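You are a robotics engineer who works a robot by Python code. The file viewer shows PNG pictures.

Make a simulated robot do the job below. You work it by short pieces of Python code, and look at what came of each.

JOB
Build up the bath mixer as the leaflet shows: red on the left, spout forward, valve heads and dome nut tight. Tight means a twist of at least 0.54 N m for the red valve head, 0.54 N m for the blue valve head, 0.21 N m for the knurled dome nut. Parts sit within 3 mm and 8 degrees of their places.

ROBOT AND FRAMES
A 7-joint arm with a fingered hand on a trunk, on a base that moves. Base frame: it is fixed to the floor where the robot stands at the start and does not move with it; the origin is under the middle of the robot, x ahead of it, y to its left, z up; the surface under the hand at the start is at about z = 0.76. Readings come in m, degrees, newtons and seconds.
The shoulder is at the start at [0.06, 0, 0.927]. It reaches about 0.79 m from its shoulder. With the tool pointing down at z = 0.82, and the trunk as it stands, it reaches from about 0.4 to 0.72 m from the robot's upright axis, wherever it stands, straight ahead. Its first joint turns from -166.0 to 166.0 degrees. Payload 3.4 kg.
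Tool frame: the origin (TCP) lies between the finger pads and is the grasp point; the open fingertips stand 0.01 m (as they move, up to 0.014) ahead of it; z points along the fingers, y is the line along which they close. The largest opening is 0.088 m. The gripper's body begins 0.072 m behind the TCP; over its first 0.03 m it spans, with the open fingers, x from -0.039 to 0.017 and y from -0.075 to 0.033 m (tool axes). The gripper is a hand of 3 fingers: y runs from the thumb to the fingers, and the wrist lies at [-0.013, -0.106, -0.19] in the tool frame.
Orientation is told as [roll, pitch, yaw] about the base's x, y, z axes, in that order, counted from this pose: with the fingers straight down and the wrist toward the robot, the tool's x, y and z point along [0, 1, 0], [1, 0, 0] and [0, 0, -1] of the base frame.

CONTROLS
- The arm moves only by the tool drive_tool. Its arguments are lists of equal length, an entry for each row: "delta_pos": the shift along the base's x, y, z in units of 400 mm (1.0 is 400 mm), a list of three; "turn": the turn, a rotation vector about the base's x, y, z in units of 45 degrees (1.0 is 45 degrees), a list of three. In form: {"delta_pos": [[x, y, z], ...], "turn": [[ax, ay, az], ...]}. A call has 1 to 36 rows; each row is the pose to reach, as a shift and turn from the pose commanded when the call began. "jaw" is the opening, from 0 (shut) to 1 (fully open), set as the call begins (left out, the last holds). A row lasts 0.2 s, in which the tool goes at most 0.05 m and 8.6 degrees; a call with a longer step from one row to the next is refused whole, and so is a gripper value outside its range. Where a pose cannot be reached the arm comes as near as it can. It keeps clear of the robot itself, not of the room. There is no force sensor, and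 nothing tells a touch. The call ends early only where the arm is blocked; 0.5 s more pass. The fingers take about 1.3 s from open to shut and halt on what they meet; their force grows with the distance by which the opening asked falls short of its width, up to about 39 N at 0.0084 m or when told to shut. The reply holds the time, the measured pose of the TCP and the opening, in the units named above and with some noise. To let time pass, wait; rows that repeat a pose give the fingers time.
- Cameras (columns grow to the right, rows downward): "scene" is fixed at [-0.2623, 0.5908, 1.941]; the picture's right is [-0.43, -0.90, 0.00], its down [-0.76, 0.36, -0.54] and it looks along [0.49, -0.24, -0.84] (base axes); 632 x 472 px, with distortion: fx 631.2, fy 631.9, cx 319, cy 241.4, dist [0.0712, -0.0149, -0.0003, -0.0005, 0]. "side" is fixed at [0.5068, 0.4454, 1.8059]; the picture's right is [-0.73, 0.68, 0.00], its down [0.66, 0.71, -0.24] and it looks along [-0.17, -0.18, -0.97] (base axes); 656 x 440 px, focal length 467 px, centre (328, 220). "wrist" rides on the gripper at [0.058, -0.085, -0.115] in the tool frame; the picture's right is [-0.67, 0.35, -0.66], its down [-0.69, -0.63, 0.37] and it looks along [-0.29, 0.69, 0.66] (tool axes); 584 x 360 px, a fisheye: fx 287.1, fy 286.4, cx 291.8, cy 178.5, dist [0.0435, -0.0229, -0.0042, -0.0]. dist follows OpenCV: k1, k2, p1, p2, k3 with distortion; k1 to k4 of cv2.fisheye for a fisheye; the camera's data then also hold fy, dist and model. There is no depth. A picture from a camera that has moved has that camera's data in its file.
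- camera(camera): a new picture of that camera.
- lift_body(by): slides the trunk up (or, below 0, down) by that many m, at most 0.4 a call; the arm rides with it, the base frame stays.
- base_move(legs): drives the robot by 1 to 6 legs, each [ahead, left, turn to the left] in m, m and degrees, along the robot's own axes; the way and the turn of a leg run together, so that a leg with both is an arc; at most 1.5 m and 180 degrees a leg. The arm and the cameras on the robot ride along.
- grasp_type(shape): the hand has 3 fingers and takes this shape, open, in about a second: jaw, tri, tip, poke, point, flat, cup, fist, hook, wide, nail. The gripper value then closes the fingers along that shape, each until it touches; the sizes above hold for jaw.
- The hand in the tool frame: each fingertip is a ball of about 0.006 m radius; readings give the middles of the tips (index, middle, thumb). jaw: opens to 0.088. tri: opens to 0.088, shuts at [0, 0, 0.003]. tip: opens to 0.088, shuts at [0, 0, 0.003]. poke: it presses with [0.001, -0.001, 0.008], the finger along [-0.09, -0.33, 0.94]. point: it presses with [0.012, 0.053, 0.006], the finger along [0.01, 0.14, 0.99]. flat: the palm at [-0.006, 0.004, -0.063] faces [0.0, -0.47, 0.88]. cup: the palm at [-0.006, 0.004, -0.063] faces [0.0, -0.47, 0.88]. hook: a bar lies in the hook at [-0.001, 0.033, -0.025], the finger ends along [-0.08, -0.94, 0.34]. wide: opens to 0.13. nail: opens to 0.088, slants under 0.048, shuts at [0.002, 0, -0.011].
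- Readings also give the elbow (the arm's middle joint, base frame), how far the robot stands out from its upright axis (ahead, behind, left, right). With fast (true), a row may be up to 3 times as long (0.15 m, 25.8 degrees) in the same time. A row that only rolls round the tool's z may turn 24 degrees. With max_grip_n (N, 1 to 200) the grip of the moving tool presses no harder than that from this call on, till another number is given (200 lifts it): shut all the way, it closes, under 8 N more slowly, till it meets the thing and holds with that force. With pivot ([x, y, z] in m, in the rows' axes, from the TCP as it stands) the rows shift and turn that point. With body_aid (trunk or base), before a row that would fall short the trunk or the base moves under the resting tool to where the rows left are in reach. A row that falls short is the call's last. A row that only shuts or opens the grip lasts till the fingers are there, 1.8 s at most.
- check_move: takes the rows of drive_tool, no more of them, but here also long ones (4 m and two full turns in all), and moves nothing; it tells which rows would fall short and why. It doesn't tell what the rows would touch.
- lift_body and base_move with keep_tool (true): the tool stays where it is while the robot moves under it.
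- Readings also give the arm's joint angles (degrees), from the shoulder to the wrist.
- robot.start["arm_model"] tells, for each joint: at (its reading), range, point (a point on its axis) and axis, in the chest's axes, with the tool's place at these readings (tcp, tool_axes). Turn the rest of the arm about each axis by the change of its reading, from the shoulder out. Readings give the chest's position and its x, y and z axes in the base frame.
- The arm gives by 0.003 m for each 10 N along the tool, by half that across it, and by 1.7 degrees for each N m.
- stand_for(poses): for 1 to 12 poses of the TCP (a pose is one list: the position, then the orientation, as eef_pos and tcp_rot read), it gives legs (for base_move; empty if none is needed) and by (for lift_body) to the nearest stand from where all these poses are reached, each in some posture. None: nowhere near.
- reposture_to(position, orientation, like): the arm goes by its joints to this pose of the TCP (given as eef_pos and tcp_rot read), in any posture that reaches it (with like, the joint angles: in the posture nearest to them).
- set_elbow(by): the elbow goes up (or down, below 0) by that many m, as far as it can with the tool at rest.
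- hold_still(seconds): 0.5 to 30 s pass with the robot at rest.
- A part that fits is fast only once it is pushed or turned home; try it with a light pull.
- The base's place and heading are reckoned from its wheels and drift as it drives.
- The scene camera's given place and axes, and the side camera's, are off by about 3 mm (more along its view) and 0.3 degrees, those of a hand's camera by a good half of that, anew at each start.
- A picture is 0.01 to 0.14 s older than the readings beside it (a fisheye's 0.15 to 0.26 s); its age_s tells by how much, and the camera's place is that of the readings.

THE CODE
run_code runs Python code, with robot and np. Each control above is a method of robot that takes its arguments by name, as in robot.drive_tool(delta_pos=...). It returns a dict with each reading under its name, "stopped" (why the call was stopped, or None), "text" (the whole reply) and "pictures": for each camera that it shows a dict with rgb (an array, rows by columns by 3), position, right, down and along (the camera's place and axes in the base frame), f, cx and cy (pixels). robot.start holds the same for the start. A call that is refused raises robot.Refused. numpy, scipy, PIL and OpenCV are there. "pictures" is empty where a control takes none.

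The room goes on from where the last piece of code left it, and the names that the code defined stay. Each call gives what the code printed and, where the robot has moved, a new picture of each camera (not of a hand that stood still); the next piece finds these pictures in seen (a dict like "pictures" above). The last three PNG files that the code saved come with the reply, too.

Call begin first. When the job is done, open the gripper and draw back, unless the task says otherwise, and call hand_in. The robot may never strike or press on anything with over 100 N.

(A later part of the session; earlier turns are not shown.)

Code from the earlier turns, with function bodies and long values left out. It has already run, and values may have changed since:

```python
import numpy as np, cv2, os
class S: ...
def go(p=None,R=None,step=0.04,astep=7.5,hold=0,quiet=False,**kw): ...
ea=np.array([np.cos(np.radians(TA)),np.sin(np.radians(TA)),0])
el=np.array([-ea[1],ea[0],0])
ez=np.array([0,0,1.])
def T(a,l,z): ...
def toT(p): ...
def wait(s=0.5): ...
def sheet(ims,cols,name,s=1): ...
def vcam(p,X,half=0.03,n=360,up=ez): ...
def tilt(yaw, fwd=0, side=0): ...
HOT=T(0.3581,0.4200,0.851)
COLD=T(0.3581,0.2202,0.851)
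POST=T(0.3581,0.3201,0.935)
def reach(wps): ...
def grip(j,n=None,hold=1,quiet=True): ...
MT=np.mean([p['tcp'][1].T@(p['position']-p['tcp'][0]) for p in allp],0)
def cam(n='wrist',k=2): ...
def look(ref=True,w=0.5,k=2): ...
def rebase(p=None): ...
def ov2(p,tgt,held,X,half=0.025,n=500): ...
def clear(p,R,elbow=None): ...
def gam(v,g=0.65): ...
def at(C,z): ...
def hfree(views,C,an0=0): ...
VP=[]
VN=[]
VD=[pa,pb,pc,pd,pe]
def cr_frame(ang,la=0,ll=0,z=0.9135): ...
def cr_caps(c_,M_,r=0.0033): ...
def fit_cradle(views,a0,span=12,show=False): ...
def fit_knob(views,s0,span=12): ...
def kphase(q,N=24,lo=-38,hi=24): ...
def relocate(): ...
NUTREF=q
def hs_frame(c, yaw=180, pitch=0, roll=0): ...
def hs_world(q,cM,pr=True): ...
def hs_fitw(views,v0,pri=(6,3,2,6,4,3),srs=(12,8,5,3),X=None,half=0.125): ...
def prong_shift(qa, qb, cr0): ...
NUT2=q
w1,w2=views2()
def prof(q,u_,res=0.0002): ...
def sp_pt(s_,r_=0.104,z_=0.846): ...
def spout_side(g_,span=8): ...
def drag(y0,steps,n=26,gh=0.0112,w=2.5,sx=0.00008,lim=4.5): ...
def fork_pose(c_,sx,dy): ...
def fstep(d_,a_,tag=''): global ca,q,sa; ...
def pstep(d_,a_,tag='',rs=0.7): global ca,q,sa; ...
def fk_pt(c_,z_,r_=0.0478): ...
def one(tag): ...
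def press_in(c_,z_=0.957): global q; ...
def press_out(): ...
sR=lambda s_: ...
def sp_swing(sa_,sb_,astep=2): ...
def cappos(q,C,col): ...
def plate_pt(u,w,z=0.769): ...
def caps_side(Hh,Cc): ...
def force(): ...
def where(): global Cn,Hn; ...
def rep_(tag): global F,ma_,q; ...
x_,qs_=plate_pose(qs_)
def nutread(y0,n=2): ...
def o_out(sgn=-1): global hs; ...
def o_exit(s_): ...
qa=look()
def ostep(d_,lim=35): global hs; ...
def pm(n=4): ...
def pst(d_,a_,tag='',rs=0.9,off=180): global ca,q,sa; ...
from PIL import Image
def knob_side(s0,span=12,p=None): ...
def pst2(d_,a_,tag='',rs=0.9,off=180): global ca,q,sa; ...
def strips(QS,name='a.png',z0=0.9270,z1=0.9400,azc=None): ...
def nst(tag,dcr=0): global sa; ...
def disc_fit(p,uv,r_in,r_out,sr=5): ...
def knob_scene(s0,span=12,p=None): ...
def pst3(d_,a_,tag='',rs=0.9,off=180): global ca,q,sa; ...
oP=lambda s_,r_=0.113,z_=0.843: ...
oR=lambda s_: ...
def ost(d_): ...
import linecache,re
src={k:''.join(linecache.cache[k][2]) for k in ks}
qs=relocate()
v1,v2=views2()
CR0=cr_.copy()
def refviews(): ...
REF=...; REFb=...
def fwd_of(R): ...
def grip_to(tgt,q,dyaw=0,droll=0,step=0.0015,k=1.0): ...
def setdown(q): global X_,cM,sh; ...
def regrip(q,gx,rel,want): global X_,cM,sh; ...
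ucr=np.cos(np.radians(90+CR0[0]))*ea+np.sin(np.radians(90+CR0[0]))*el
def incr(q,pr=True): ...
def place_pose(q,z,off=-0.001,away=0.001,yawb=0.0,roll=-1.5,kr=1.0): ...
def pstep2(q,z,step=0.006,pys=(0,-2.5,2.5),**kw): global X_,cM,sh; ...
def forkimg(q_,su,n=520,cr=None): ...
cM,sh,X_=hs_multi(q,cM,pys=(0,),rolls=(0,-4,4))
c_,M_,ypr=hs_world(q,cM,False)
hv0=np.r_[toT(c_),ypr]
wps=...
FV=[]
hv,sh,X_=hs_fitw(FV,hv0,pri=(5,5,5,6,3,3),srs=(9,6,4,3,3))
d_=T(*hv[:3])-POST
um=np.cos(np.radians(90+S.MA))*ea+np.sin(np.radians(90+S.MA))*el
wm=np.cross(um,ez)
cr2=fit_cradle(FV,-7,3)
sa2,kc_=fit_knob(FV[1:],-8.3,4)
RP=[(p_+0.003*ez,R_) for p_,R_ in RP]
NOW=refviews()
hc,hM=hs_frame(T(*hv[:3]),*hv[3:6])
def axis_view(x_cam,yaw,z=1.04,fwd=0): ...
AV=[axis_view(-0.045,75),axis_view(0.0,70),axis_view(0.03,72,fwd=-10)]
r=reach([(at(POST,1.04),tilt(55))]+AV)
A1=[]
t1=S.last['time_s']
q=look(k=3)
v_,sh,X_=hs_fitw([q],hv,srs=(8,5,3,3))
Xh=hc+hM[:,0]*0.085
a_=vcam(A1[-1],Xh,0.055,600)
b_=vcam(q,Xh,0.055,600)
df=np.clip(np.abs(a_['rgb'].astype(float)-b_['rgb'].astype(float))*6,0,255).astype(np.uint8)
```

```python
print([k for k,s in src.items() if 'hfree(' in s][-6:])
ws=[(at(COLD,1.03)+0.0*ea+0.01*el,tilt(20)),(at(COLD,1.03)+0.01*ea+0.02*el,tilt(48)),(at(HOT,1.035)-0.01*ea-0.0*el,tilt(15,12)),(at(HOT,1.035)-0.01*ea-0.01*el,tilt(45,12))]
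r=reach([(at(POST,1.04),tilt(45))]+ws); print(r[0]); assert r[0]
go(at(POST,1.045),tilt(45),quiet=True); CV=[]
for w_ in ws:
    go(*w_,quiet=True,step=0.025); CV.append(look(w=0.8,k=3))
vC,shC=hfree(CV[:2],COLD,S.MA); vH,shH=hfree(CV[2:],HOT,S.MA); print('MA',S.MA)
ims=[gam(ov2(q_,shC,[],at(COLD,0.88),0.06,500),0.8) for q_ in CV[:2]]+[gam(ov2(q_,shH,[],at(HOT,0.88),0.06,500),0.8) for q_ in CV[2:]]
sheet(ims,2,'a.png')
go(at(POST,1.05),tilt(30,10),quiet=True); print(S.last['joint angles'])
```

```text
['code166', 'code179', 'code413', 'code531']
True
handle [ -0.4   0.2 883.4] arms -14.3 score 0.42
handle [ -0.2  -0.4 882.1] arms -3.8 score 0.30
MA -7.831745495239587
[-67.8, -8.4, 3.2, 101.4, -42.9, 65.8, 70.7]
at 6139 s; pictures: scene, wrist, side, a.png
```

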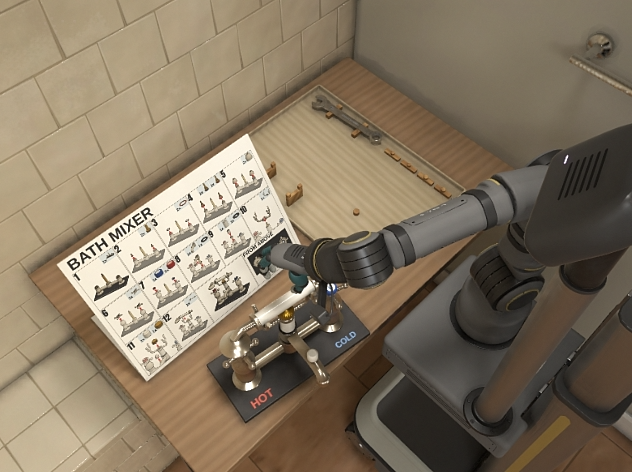

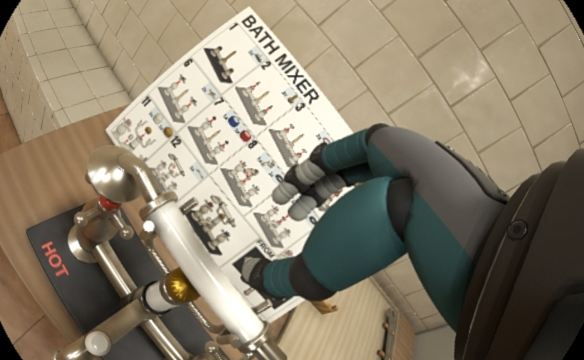

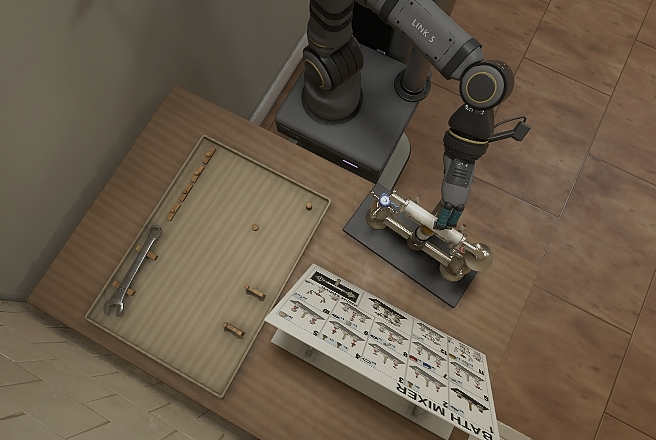

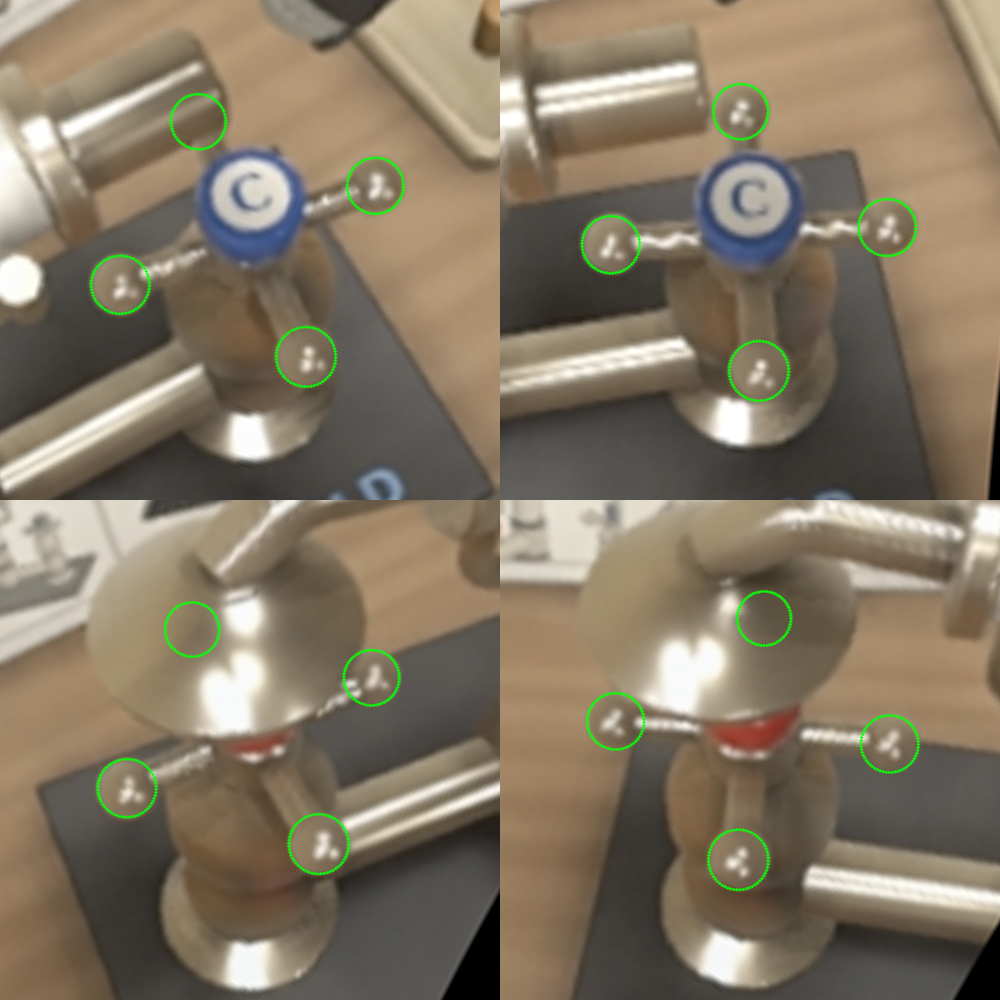

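```python
hk=[k for k,s in src.items() if 'hmodel' in s or 'square' in s.lower() or 'spindle' in s.lower()]; print(hk)
# stored pictures with their mixer poses
def cands():
    out={}
    for k,v in list(globals().items()):
        L=v if isinstance(v,(list,tuple)) else [v]
        if len(L) and all(isinstance(x,dict) and 'rgb' in x and 'cmd' in x for x in L): out[k]=len(L)
    return out
print(cands())
for nm,vw in (('v1,v2',[v1,v2]),('REF',REF),('qs',qs),('CV',CV[:2]),('FV',[FV[4]])):
    print(nm,end=' '); hfree(vw,COLD,S.MA-5)
```

```text
['code10', 'code18', 'code88', 'code98', 'code113', 'code114', 'code136', 'code138', 'code139', 'code143', 'code144', 'code150', 'code154', 'code155', 'code166', 'code219', 'code237', 'code300']
{'a2': 1, 'qq': 1, 'pics': 4, 'vw': 4, 'q': 1, 'raw': 1, 'p1': 1, 'p2': 1, 'o1': 4, 'pa': 1, 'pb': 1, 'o': 4, 'RV': 4, 'p0': 1, 'v2': 1, 'VV': 5, 'ref_hand': 1, 'HV': 3, 'PV': 6, 'pref': 1, 'pa2': 1, 'pc': 1, 'spref': 1, 'pe': 1, 'LV': 2, 'V1': 3, 'o0': 5, 'V2': 3, 'V3': 3, 'V4': 3, 'w1': 1, 'w2': 1, 'V5': 2, 'pp': 2, 'V6': 6, 'qa': 1, 'qb': 1, 'V7': 4, 'pr0': 1, 'V8': 2, 'VC': 3, 'pg': 1, 'p5': 1, 'VP': 6, 'VK': 5, 'VK2': 4, 'VN': 4, 'shots': 7, 'pics_': 6, 'VD': 5, 'qc': 1, 'pulls': 4, 'qs': 3, 'qa_': 1, 'qb_': 1, 'qo': 1, 'q0s': 1, 'v1': 1, 'K1': 1, 'K2': 1, 'PRF': 7, 'qg': 1, 'qs0': 1, 'SEQ': 9, 'K3': 1, 'FQ': 14, 'K4': 1, 'K5': 1, 'LQ': 3, 'NUTREF': 1, 'HA': 2, 'q1': 1, 'q2': 1, 'FV': 5, 'q_': 1, 'SEATq': 1, 'NUT2': 1, 'NUT3': 1, 'NUT4': 1, 'NUT5': 1, 'q0_': 1, 'q1_': 1, 'q2_': 1, 'q3_': 1, 'qc_': 1, 'w3': 1, 'qs_': 3, 'Vw': 2, 'Q_': 4, 'qk': 1, 'V': 2, 'QS': 12, 'REF': 3, 'REFb': 3, 'NOW': 3, 'A1': 3, 'CV': 4}
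v1,v2 handle [ -0.6   0.7 882.8] arms -16.2 score 0.17
REF handle [  0.5  -0.1 882.5] arms -13.5 score 0.07
qs handle [ -0.4   0.8 884. ] arms -14.6 score 0.21
CV handle [ -0.4   0.2 883.4] arms -14.3 score 0.42
FV handle [ -0.9   1.4 880.8] arms -18.8 score 0.28
at 6139 s; pictures: none, as the robot has not moved
```

```python
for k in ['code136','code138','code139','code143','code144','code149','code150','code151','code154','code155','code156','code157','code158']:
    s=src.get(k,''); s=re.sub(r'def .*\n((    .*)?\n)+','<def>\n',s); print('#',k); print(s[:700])
Cold0=T(0.3417,0.3214,0)+0.1*(np.sin(np.radians(-1.4))*ea-np.cos(np.radians(-1.4))*el)
for nm,vw,C_,a0 in (('qs_ (code531)',qs_,COLD,S.MA-5),('qa,NUTREF,SEATq (MA -1.4)',[qa,NUTREF,NUT2],Cold0,-6),('w1,w2',[w1,w2],Cold0,-6),('VD',VD,T(0.3581,0.2201,0),-4),('VN',VN,T(0.3581,0.2201,0),-4),('VP',VP,T(0.3581,0.2201,0),-4)):
    try: print(nm,end=' '); hfree(vw,C_,a0)
    except Exception as e: print('ERR',e)
```

```text
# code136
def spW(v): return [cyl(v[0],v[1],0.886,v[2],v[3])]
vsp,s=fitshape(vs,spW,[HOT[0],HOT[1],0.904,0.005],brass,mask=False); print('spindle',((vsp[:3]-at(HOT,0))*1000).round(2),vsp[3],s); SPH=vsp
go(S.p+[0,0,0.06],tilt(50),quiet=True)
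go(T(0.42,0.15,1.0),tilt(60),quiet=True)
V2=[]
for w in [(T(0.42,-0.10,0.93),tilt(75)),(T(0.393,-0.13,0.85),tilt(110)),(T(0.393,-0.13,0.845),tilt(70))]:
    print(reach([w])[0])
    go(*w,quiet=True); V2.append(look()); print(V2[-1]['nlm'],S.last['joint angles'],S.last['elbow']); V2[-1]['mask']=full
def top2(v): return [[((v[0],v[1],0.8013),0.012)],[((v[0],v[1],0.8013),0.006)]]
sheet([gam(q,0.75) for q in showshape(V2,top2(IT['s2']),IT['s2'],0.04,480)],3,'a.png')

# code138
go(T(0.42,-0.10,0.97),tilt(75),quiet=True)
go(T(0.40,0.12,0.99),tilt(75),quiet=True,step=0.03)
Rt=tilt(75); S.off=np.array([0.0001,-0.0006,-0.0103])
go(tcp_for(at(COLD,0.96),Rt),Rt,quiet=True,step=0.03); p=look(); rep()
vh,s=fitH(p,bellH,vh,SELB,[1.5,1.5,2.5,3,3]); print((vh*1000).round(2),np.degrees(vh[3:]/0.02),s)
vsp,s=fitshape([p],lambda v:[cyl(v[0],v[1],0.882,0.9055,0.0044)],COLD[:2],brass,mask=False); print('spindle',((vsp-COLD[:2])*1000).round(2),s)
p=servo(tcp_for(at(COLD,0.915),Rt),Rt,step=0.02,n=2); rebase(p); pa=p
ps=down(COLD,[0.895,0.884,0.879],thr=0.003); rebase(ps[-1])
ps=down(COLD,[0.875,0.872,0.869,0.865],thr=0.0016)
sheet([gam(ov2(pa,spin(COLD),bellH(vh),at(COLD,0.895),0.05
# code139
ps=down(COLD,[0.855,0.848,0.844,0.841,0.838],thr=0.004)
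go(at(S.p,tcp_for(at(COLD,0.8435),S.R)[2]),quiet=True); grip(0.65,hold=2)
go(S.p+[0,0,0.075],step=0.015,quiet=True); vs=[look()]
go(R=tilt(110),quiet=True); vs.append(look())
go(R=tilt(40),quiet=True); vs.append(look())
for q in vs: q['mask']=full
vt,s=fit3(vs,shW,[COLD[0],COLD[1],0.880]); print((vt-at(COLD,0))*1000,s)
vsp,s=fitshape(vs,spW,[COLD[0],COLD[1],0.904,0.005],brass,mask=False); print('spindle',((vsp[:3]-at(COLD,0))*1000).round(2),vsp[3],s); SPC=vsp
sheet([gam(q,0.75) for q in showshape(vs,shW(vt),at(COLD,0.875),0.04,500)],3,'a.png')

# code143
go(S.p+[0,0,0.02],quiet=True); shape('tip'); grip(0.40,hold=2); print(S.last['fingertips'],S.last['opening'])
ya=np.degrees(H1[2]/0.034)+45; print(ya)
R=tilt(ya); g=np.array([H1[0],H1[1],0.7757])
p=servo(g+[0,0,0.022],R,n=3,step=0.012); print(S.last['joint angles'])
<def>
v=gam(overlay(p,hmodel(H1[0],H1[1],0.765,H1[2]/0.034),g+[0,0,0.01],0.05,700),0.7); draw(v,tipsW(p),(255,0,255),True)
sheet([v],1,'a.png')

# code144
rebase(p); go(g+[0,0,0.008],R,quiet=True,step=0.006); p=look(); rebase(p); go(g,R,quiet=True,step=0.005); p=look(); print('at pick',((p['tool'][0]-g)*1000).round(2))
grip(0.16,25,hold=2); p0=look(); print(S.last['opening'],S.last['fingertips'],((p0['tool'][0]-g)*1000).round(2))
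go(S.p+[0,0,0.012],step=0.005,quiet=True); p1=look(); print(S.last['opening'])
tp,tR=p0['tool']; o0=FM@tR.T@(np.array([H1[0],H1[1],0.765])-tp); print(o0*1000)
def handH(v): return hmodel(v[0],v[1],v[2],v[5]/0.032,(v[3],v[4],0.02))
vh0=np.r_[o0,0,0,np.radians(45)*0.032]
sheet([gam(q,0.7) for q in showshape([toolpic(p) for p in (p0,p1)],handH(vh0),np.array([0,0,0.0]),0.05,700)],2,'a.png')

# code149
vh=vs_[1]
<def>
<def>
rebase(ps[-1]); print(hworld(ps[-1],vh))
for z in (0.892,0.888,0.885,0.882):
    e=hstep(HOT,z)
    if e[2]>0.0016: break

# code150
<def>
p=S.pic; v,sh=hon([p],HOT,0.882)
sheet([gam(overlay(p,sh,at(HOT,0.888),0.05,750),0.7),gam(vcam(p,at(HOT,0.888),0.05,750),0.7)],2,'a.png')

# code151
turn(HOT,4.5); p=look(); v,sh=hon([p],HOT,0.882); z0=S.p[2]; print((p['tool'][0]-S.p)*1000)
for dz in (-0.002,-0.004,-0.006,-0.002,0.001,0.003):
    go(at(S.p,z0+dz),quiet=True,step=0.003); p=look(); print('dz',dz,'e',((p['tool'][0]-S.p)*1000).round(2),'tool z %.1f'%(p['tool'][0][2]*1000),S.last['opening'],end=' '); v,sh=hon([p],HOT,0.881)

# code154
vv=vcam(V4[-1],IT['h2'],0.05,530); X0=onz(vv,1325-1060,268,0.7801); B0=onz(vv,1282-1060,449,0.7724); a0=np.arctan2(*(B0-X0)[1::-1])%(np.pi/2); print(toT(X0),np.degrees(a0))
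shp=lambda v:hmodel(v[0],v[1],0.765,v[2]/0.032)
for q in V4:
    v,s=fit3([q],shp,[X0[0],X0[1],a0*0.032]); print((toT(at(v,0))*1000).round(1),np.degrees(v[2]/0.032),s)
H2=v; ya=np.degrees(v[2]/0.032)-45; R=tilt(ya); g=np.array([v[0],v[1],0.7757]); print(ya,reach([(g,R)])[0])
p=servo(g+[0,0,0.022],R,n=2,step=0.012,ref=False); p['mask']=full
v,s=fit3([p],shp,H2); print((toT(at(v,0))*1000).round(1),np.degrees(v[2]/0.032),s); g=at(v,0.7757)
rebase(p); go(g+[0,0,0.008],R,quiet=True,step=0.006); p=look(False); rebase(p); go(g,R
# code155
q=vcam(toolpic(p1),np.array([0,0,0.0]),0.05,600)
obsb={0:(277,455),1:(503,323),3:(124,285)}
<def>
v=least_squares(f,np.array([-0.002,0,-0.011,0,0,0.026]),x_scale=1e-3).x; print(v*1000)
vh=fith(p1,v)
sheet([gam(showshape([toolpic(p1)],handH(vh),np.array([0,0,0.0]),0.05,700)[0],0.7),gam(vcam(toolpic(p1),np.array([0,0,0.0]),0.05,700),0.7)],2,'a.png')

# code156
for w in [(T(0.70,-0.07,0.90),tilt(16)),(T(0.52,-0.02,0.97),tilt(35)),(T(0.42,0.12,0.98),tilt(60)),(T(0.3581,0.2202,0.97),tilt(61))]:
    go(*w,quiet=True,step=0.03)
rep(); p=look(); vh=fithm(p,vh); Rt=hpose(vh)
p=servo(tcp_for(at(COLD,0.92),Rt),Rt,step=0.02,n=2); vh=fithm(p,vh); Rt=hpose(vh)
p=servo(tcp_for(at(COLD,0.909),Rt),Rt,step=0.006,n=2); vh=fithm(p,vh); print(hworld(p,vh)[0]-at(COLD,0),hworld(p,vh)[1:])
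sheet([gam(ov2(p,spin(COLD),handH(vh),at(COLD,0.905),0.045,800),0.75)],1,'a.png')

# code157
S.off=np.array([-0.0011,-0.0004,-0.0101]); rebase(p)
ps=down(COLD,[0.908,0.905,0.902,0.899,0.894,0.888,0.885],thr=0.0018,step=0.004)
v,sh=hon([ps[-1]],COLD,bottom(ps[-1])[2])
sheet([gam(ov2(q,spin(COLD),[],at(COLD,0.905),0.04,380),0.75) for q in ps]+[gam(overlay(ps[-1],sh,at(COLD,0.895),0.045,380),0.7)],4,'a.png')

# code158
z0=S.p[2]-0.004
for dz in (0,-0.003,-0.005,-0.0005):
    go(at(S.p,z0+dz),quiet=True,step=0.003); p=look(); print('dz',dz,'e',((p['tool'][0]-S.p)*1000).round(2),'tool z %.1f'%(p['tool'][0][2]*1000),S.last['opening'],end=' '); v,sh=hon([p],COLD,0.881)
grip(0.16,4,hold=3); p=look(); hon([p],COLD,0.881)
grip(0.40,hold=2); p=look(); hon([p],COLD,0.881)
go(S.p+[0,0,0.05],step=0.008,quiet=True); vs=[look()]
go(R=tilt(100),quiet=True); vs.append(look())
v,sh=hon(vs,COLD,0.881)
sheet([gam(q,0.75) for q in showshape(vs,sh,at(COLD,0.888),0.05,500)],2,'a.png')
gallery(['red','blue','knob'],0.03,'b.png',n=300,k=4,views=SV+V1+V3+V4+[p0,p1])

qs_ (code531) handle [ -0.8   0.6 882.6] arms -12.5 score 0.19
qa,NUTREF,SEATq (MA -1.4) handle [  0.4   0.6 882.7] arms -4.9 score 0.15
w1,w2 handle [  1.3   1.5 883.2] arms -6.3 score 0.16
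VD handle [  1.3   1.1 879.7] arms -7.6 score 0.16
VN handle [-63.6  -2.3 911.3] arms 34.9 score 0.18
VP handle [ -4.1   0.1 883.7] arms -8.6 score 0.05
at 6139 s; pictures: none, as the robot has not moved
```

```python
qs=relocate()
def top_view(C,yaw,z=1.03,fwd=-10,back=0.03):
    R_=tilt(yaw,fwd); f_=at(R_@np.array([-0.29,0.69,0.66]),0); f_/=np.linalg.norm(f_)
    return at(C,0)-back*f_-at(R_@MT,0)+z*ez,R_
TV=[top_view(COLD,30,back=0.07),top_view(COLD,55,back=0.07),top_view(COLD,5,back=0.07),top_view(COLD-0.02*um,40,z=1.01,back=0.09)]
for w_ in TV: print(toT(w_[0]).round(3),{k:float(v) for k,v in clear(*w_).items()})
r=reach([(at(POST,1.045),tilt(35))]+TV); print(r[0]); assert r[0]
go(at(POST,1.045),tilt(35),quiet=True); CT=[]
for w_ in TV:
    go(*w_,quiet=True,step=0.025); CT.append(look(w=0.8,k=3)); print(CT[-1]['nlm'],end=' '); hfree([CT[-1]],COLD,S.MA-6)
vC,shC=hfree(CT+CV[:2],COLD,S.MA-6); print('MA',S.MA)
sheet([gam(ov2(q_,shC,[],at(COLD,0.885),0.055,500),0.8) for q_ in CT],2,'a.png')
```

```text
view 84 plate marks 17
view 35 plate marks 18
view 122 plate marks 16
shift a,l mm [ 0.05 -0.03] rot 0.01 med res 0.26
post [0.3473 0.3331 0.935 ] from start [-10.8  13.   -0. ] MA -7.82
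[0.339 0.209 1.03 ] {'cam': 0.368, 'wrist': 0.374, 'body': 0.293, 'fore': 0.381, 'tips': 0.208}
[0.349 0.214 1.03 ] {'cam': 0.37, 'wrist': 0.35, 'body': 0.277, 'fore': 0.36, 'tips': 0.208}
[0.328 0.209 1.03 ] {'cam': 0.356, 'wrist': 0.388, 'body': 0.306, 'fore': 0.387, 'tips': 0.218}
[0.32  0.193 1.01 ] {'cam': 0.38, 'wrist': 0.375, 'body': 0.296, 'fore': 0.383, 'tips': 0.217}
True
132 handle [  0.2   0.1 882.7] arms -13.9 score 0.38
134 handle [ -0.1   0.2 884.2] arms -14.2 score 0.46
111 handle [  0.   -0.2 882. ] arms -14.1 score 0.38
122 handle [ -0.5  -0.2 884.5] arms -14.3 score 0.41
handle [ -0.1   0.1 883.2] arms -14.2 score 0.40
MA -7.824731784370573
at 6156 s; pictures: scene, wrist, side, a.png
```

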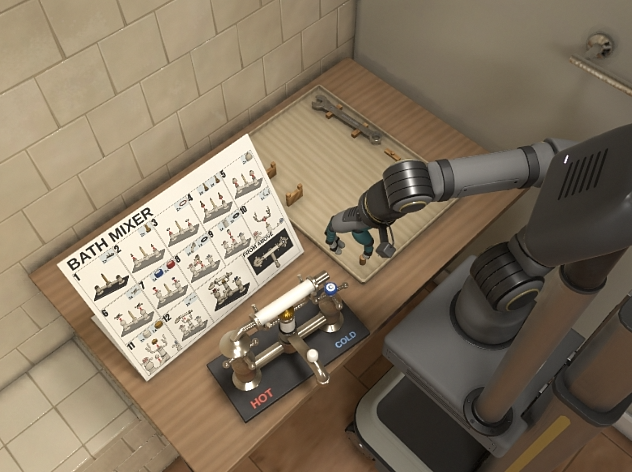

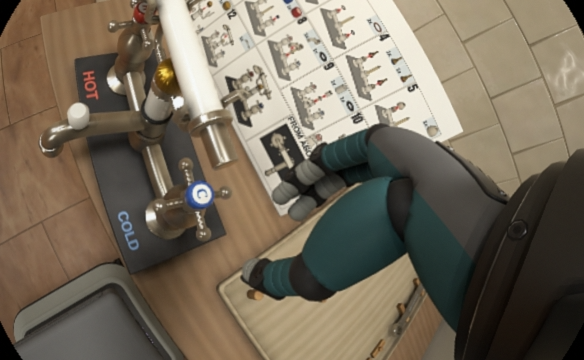

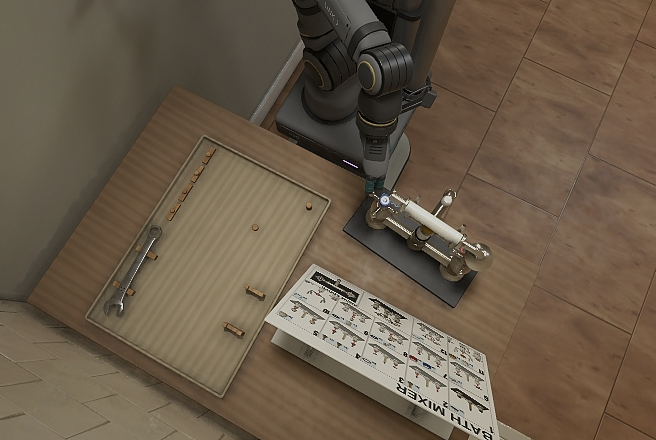

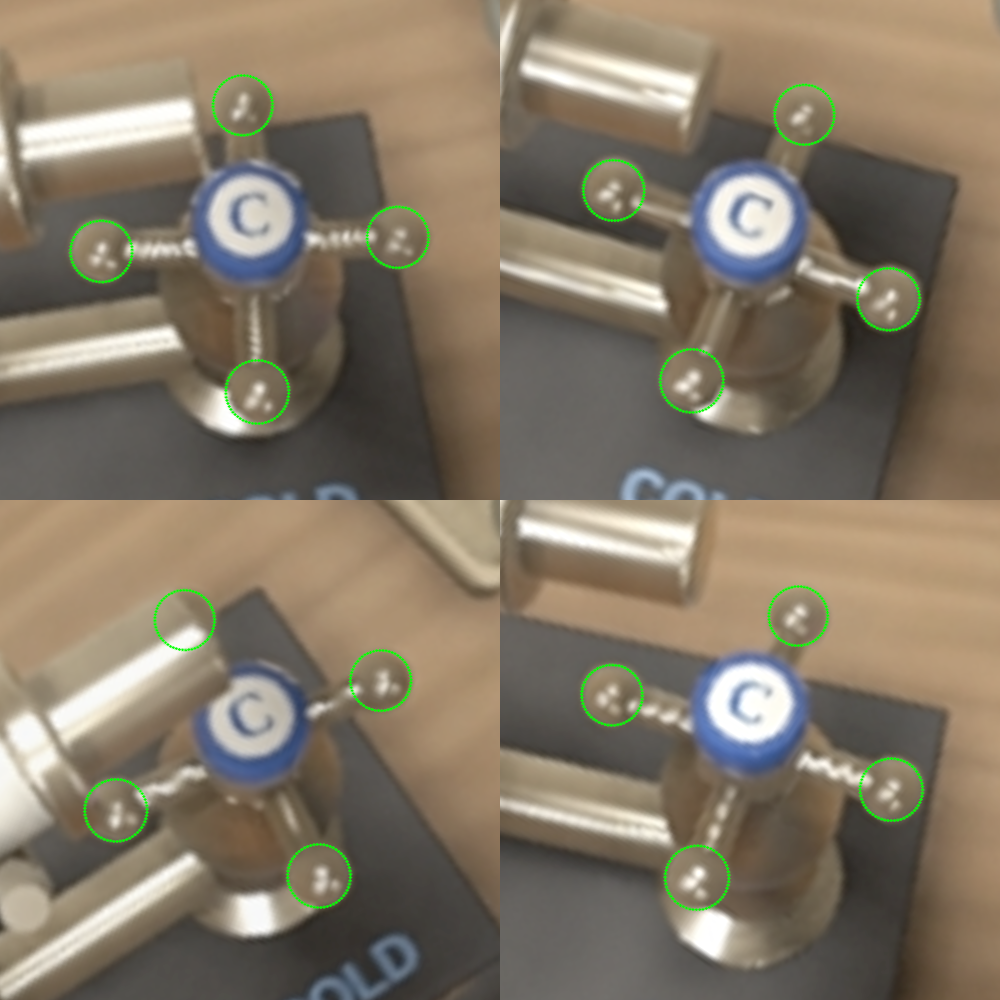

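```python
ws=[(at(S.p,1.06),S.R),(at(POST,1.07)+0.02*ea,tilt(40,5))]
assert reach(ws)[0]
for w_ in ws: go(*w_,quiet=True,step=0.03)
qf=look(w=0.8,k=3); v_,sh,X_=hs_fitw([qf],hv,srs=(8,5,3))
fin=[(T(0.33,0.22,1.13),tilt(35)),(T(0.34,0.08,1.16),tilt(30))]
r=reach(fin); print(r[0]); assert r[0]
for w_ in fin: go(*w_,quiet=True,step=0.03)
grip(1.0,n=200,hold=3); wait(2.0)
print(S.last['opening'],toT(S.p),S.last['joint angles'])
ps=cam('scene',k=3); pd=cam('side',k=3)
A_=np.array(Image.fromarray(np.clip(ps['rgb'],0,255).astype(np.uint8)[225:435,120:400]).resize((840,630),Image.BICUBIC))
B_=np.array(Image.fromarray(np.clip(pd['rgb'],0,255).astype(np.uint8)[165:323,305:515]).resize((840,630),Image.BICUBIC))
sheet([A_,B_],2,'a.png')
```

```text
handset [348.2 332.6 966.6] yaw 82.7 pitch -0.2 roll 5.0 res 0.45 n 193
True
0.0818 [0.34 0.08 1.16] [-67.0, -40.4, -15.8, 97.2, -33.2, 90.3, 31.2]
at 6171 s; pictures: scene, wrist, side, a.png
```

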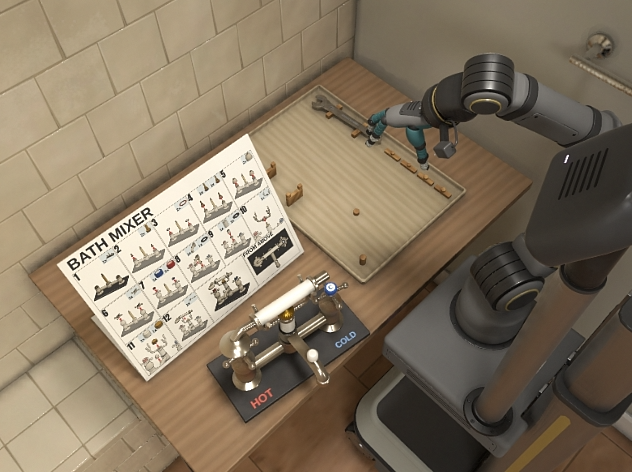

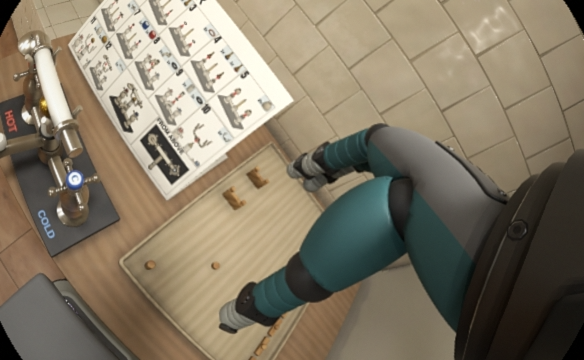

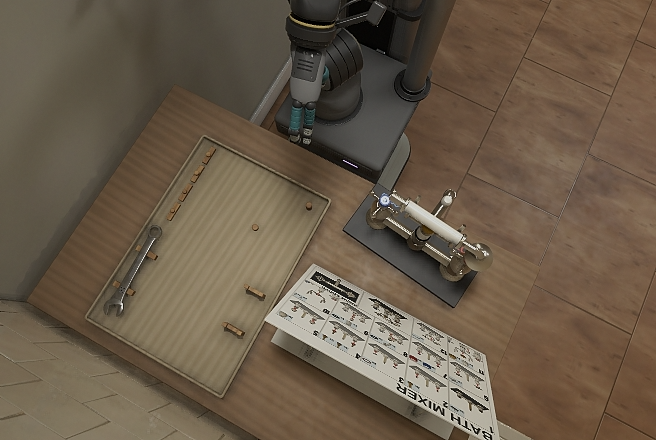

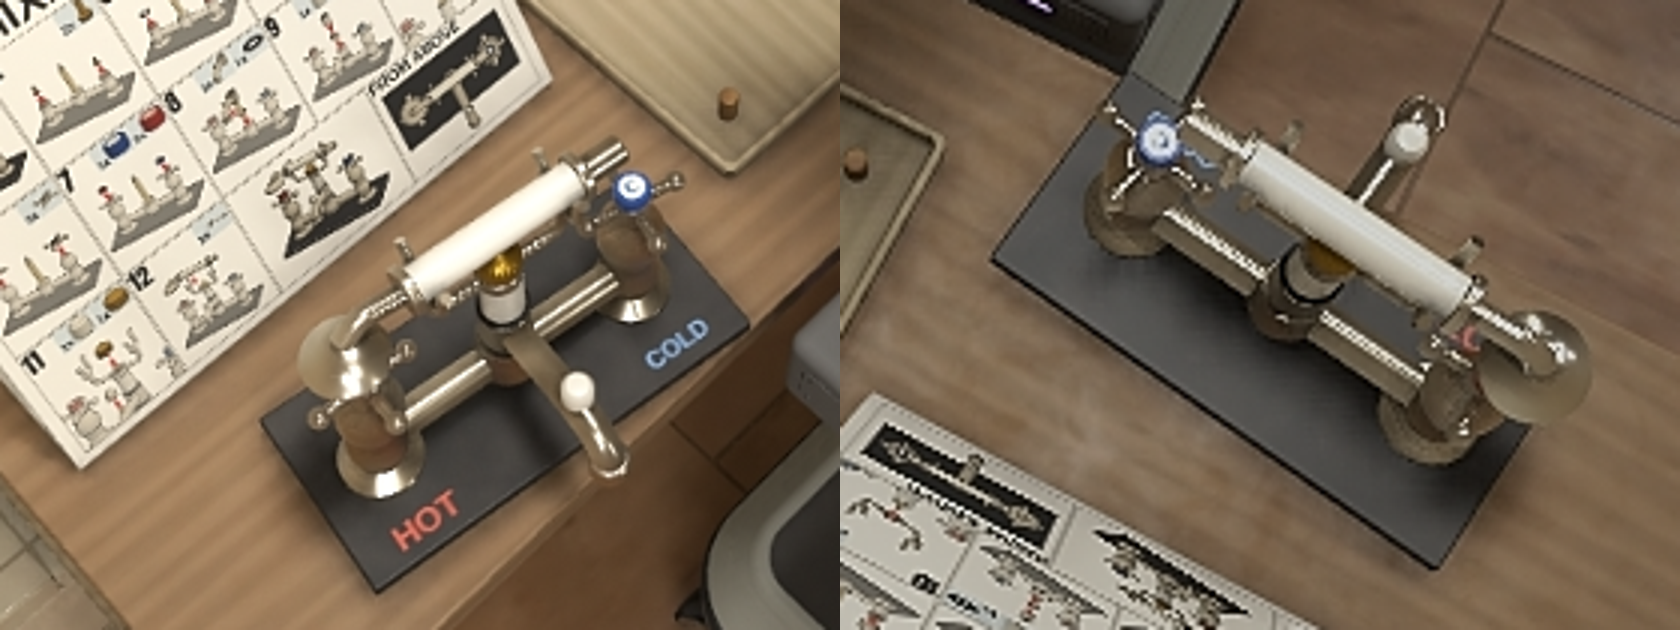

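Request:
hand_in()

```text
Handed in.
```

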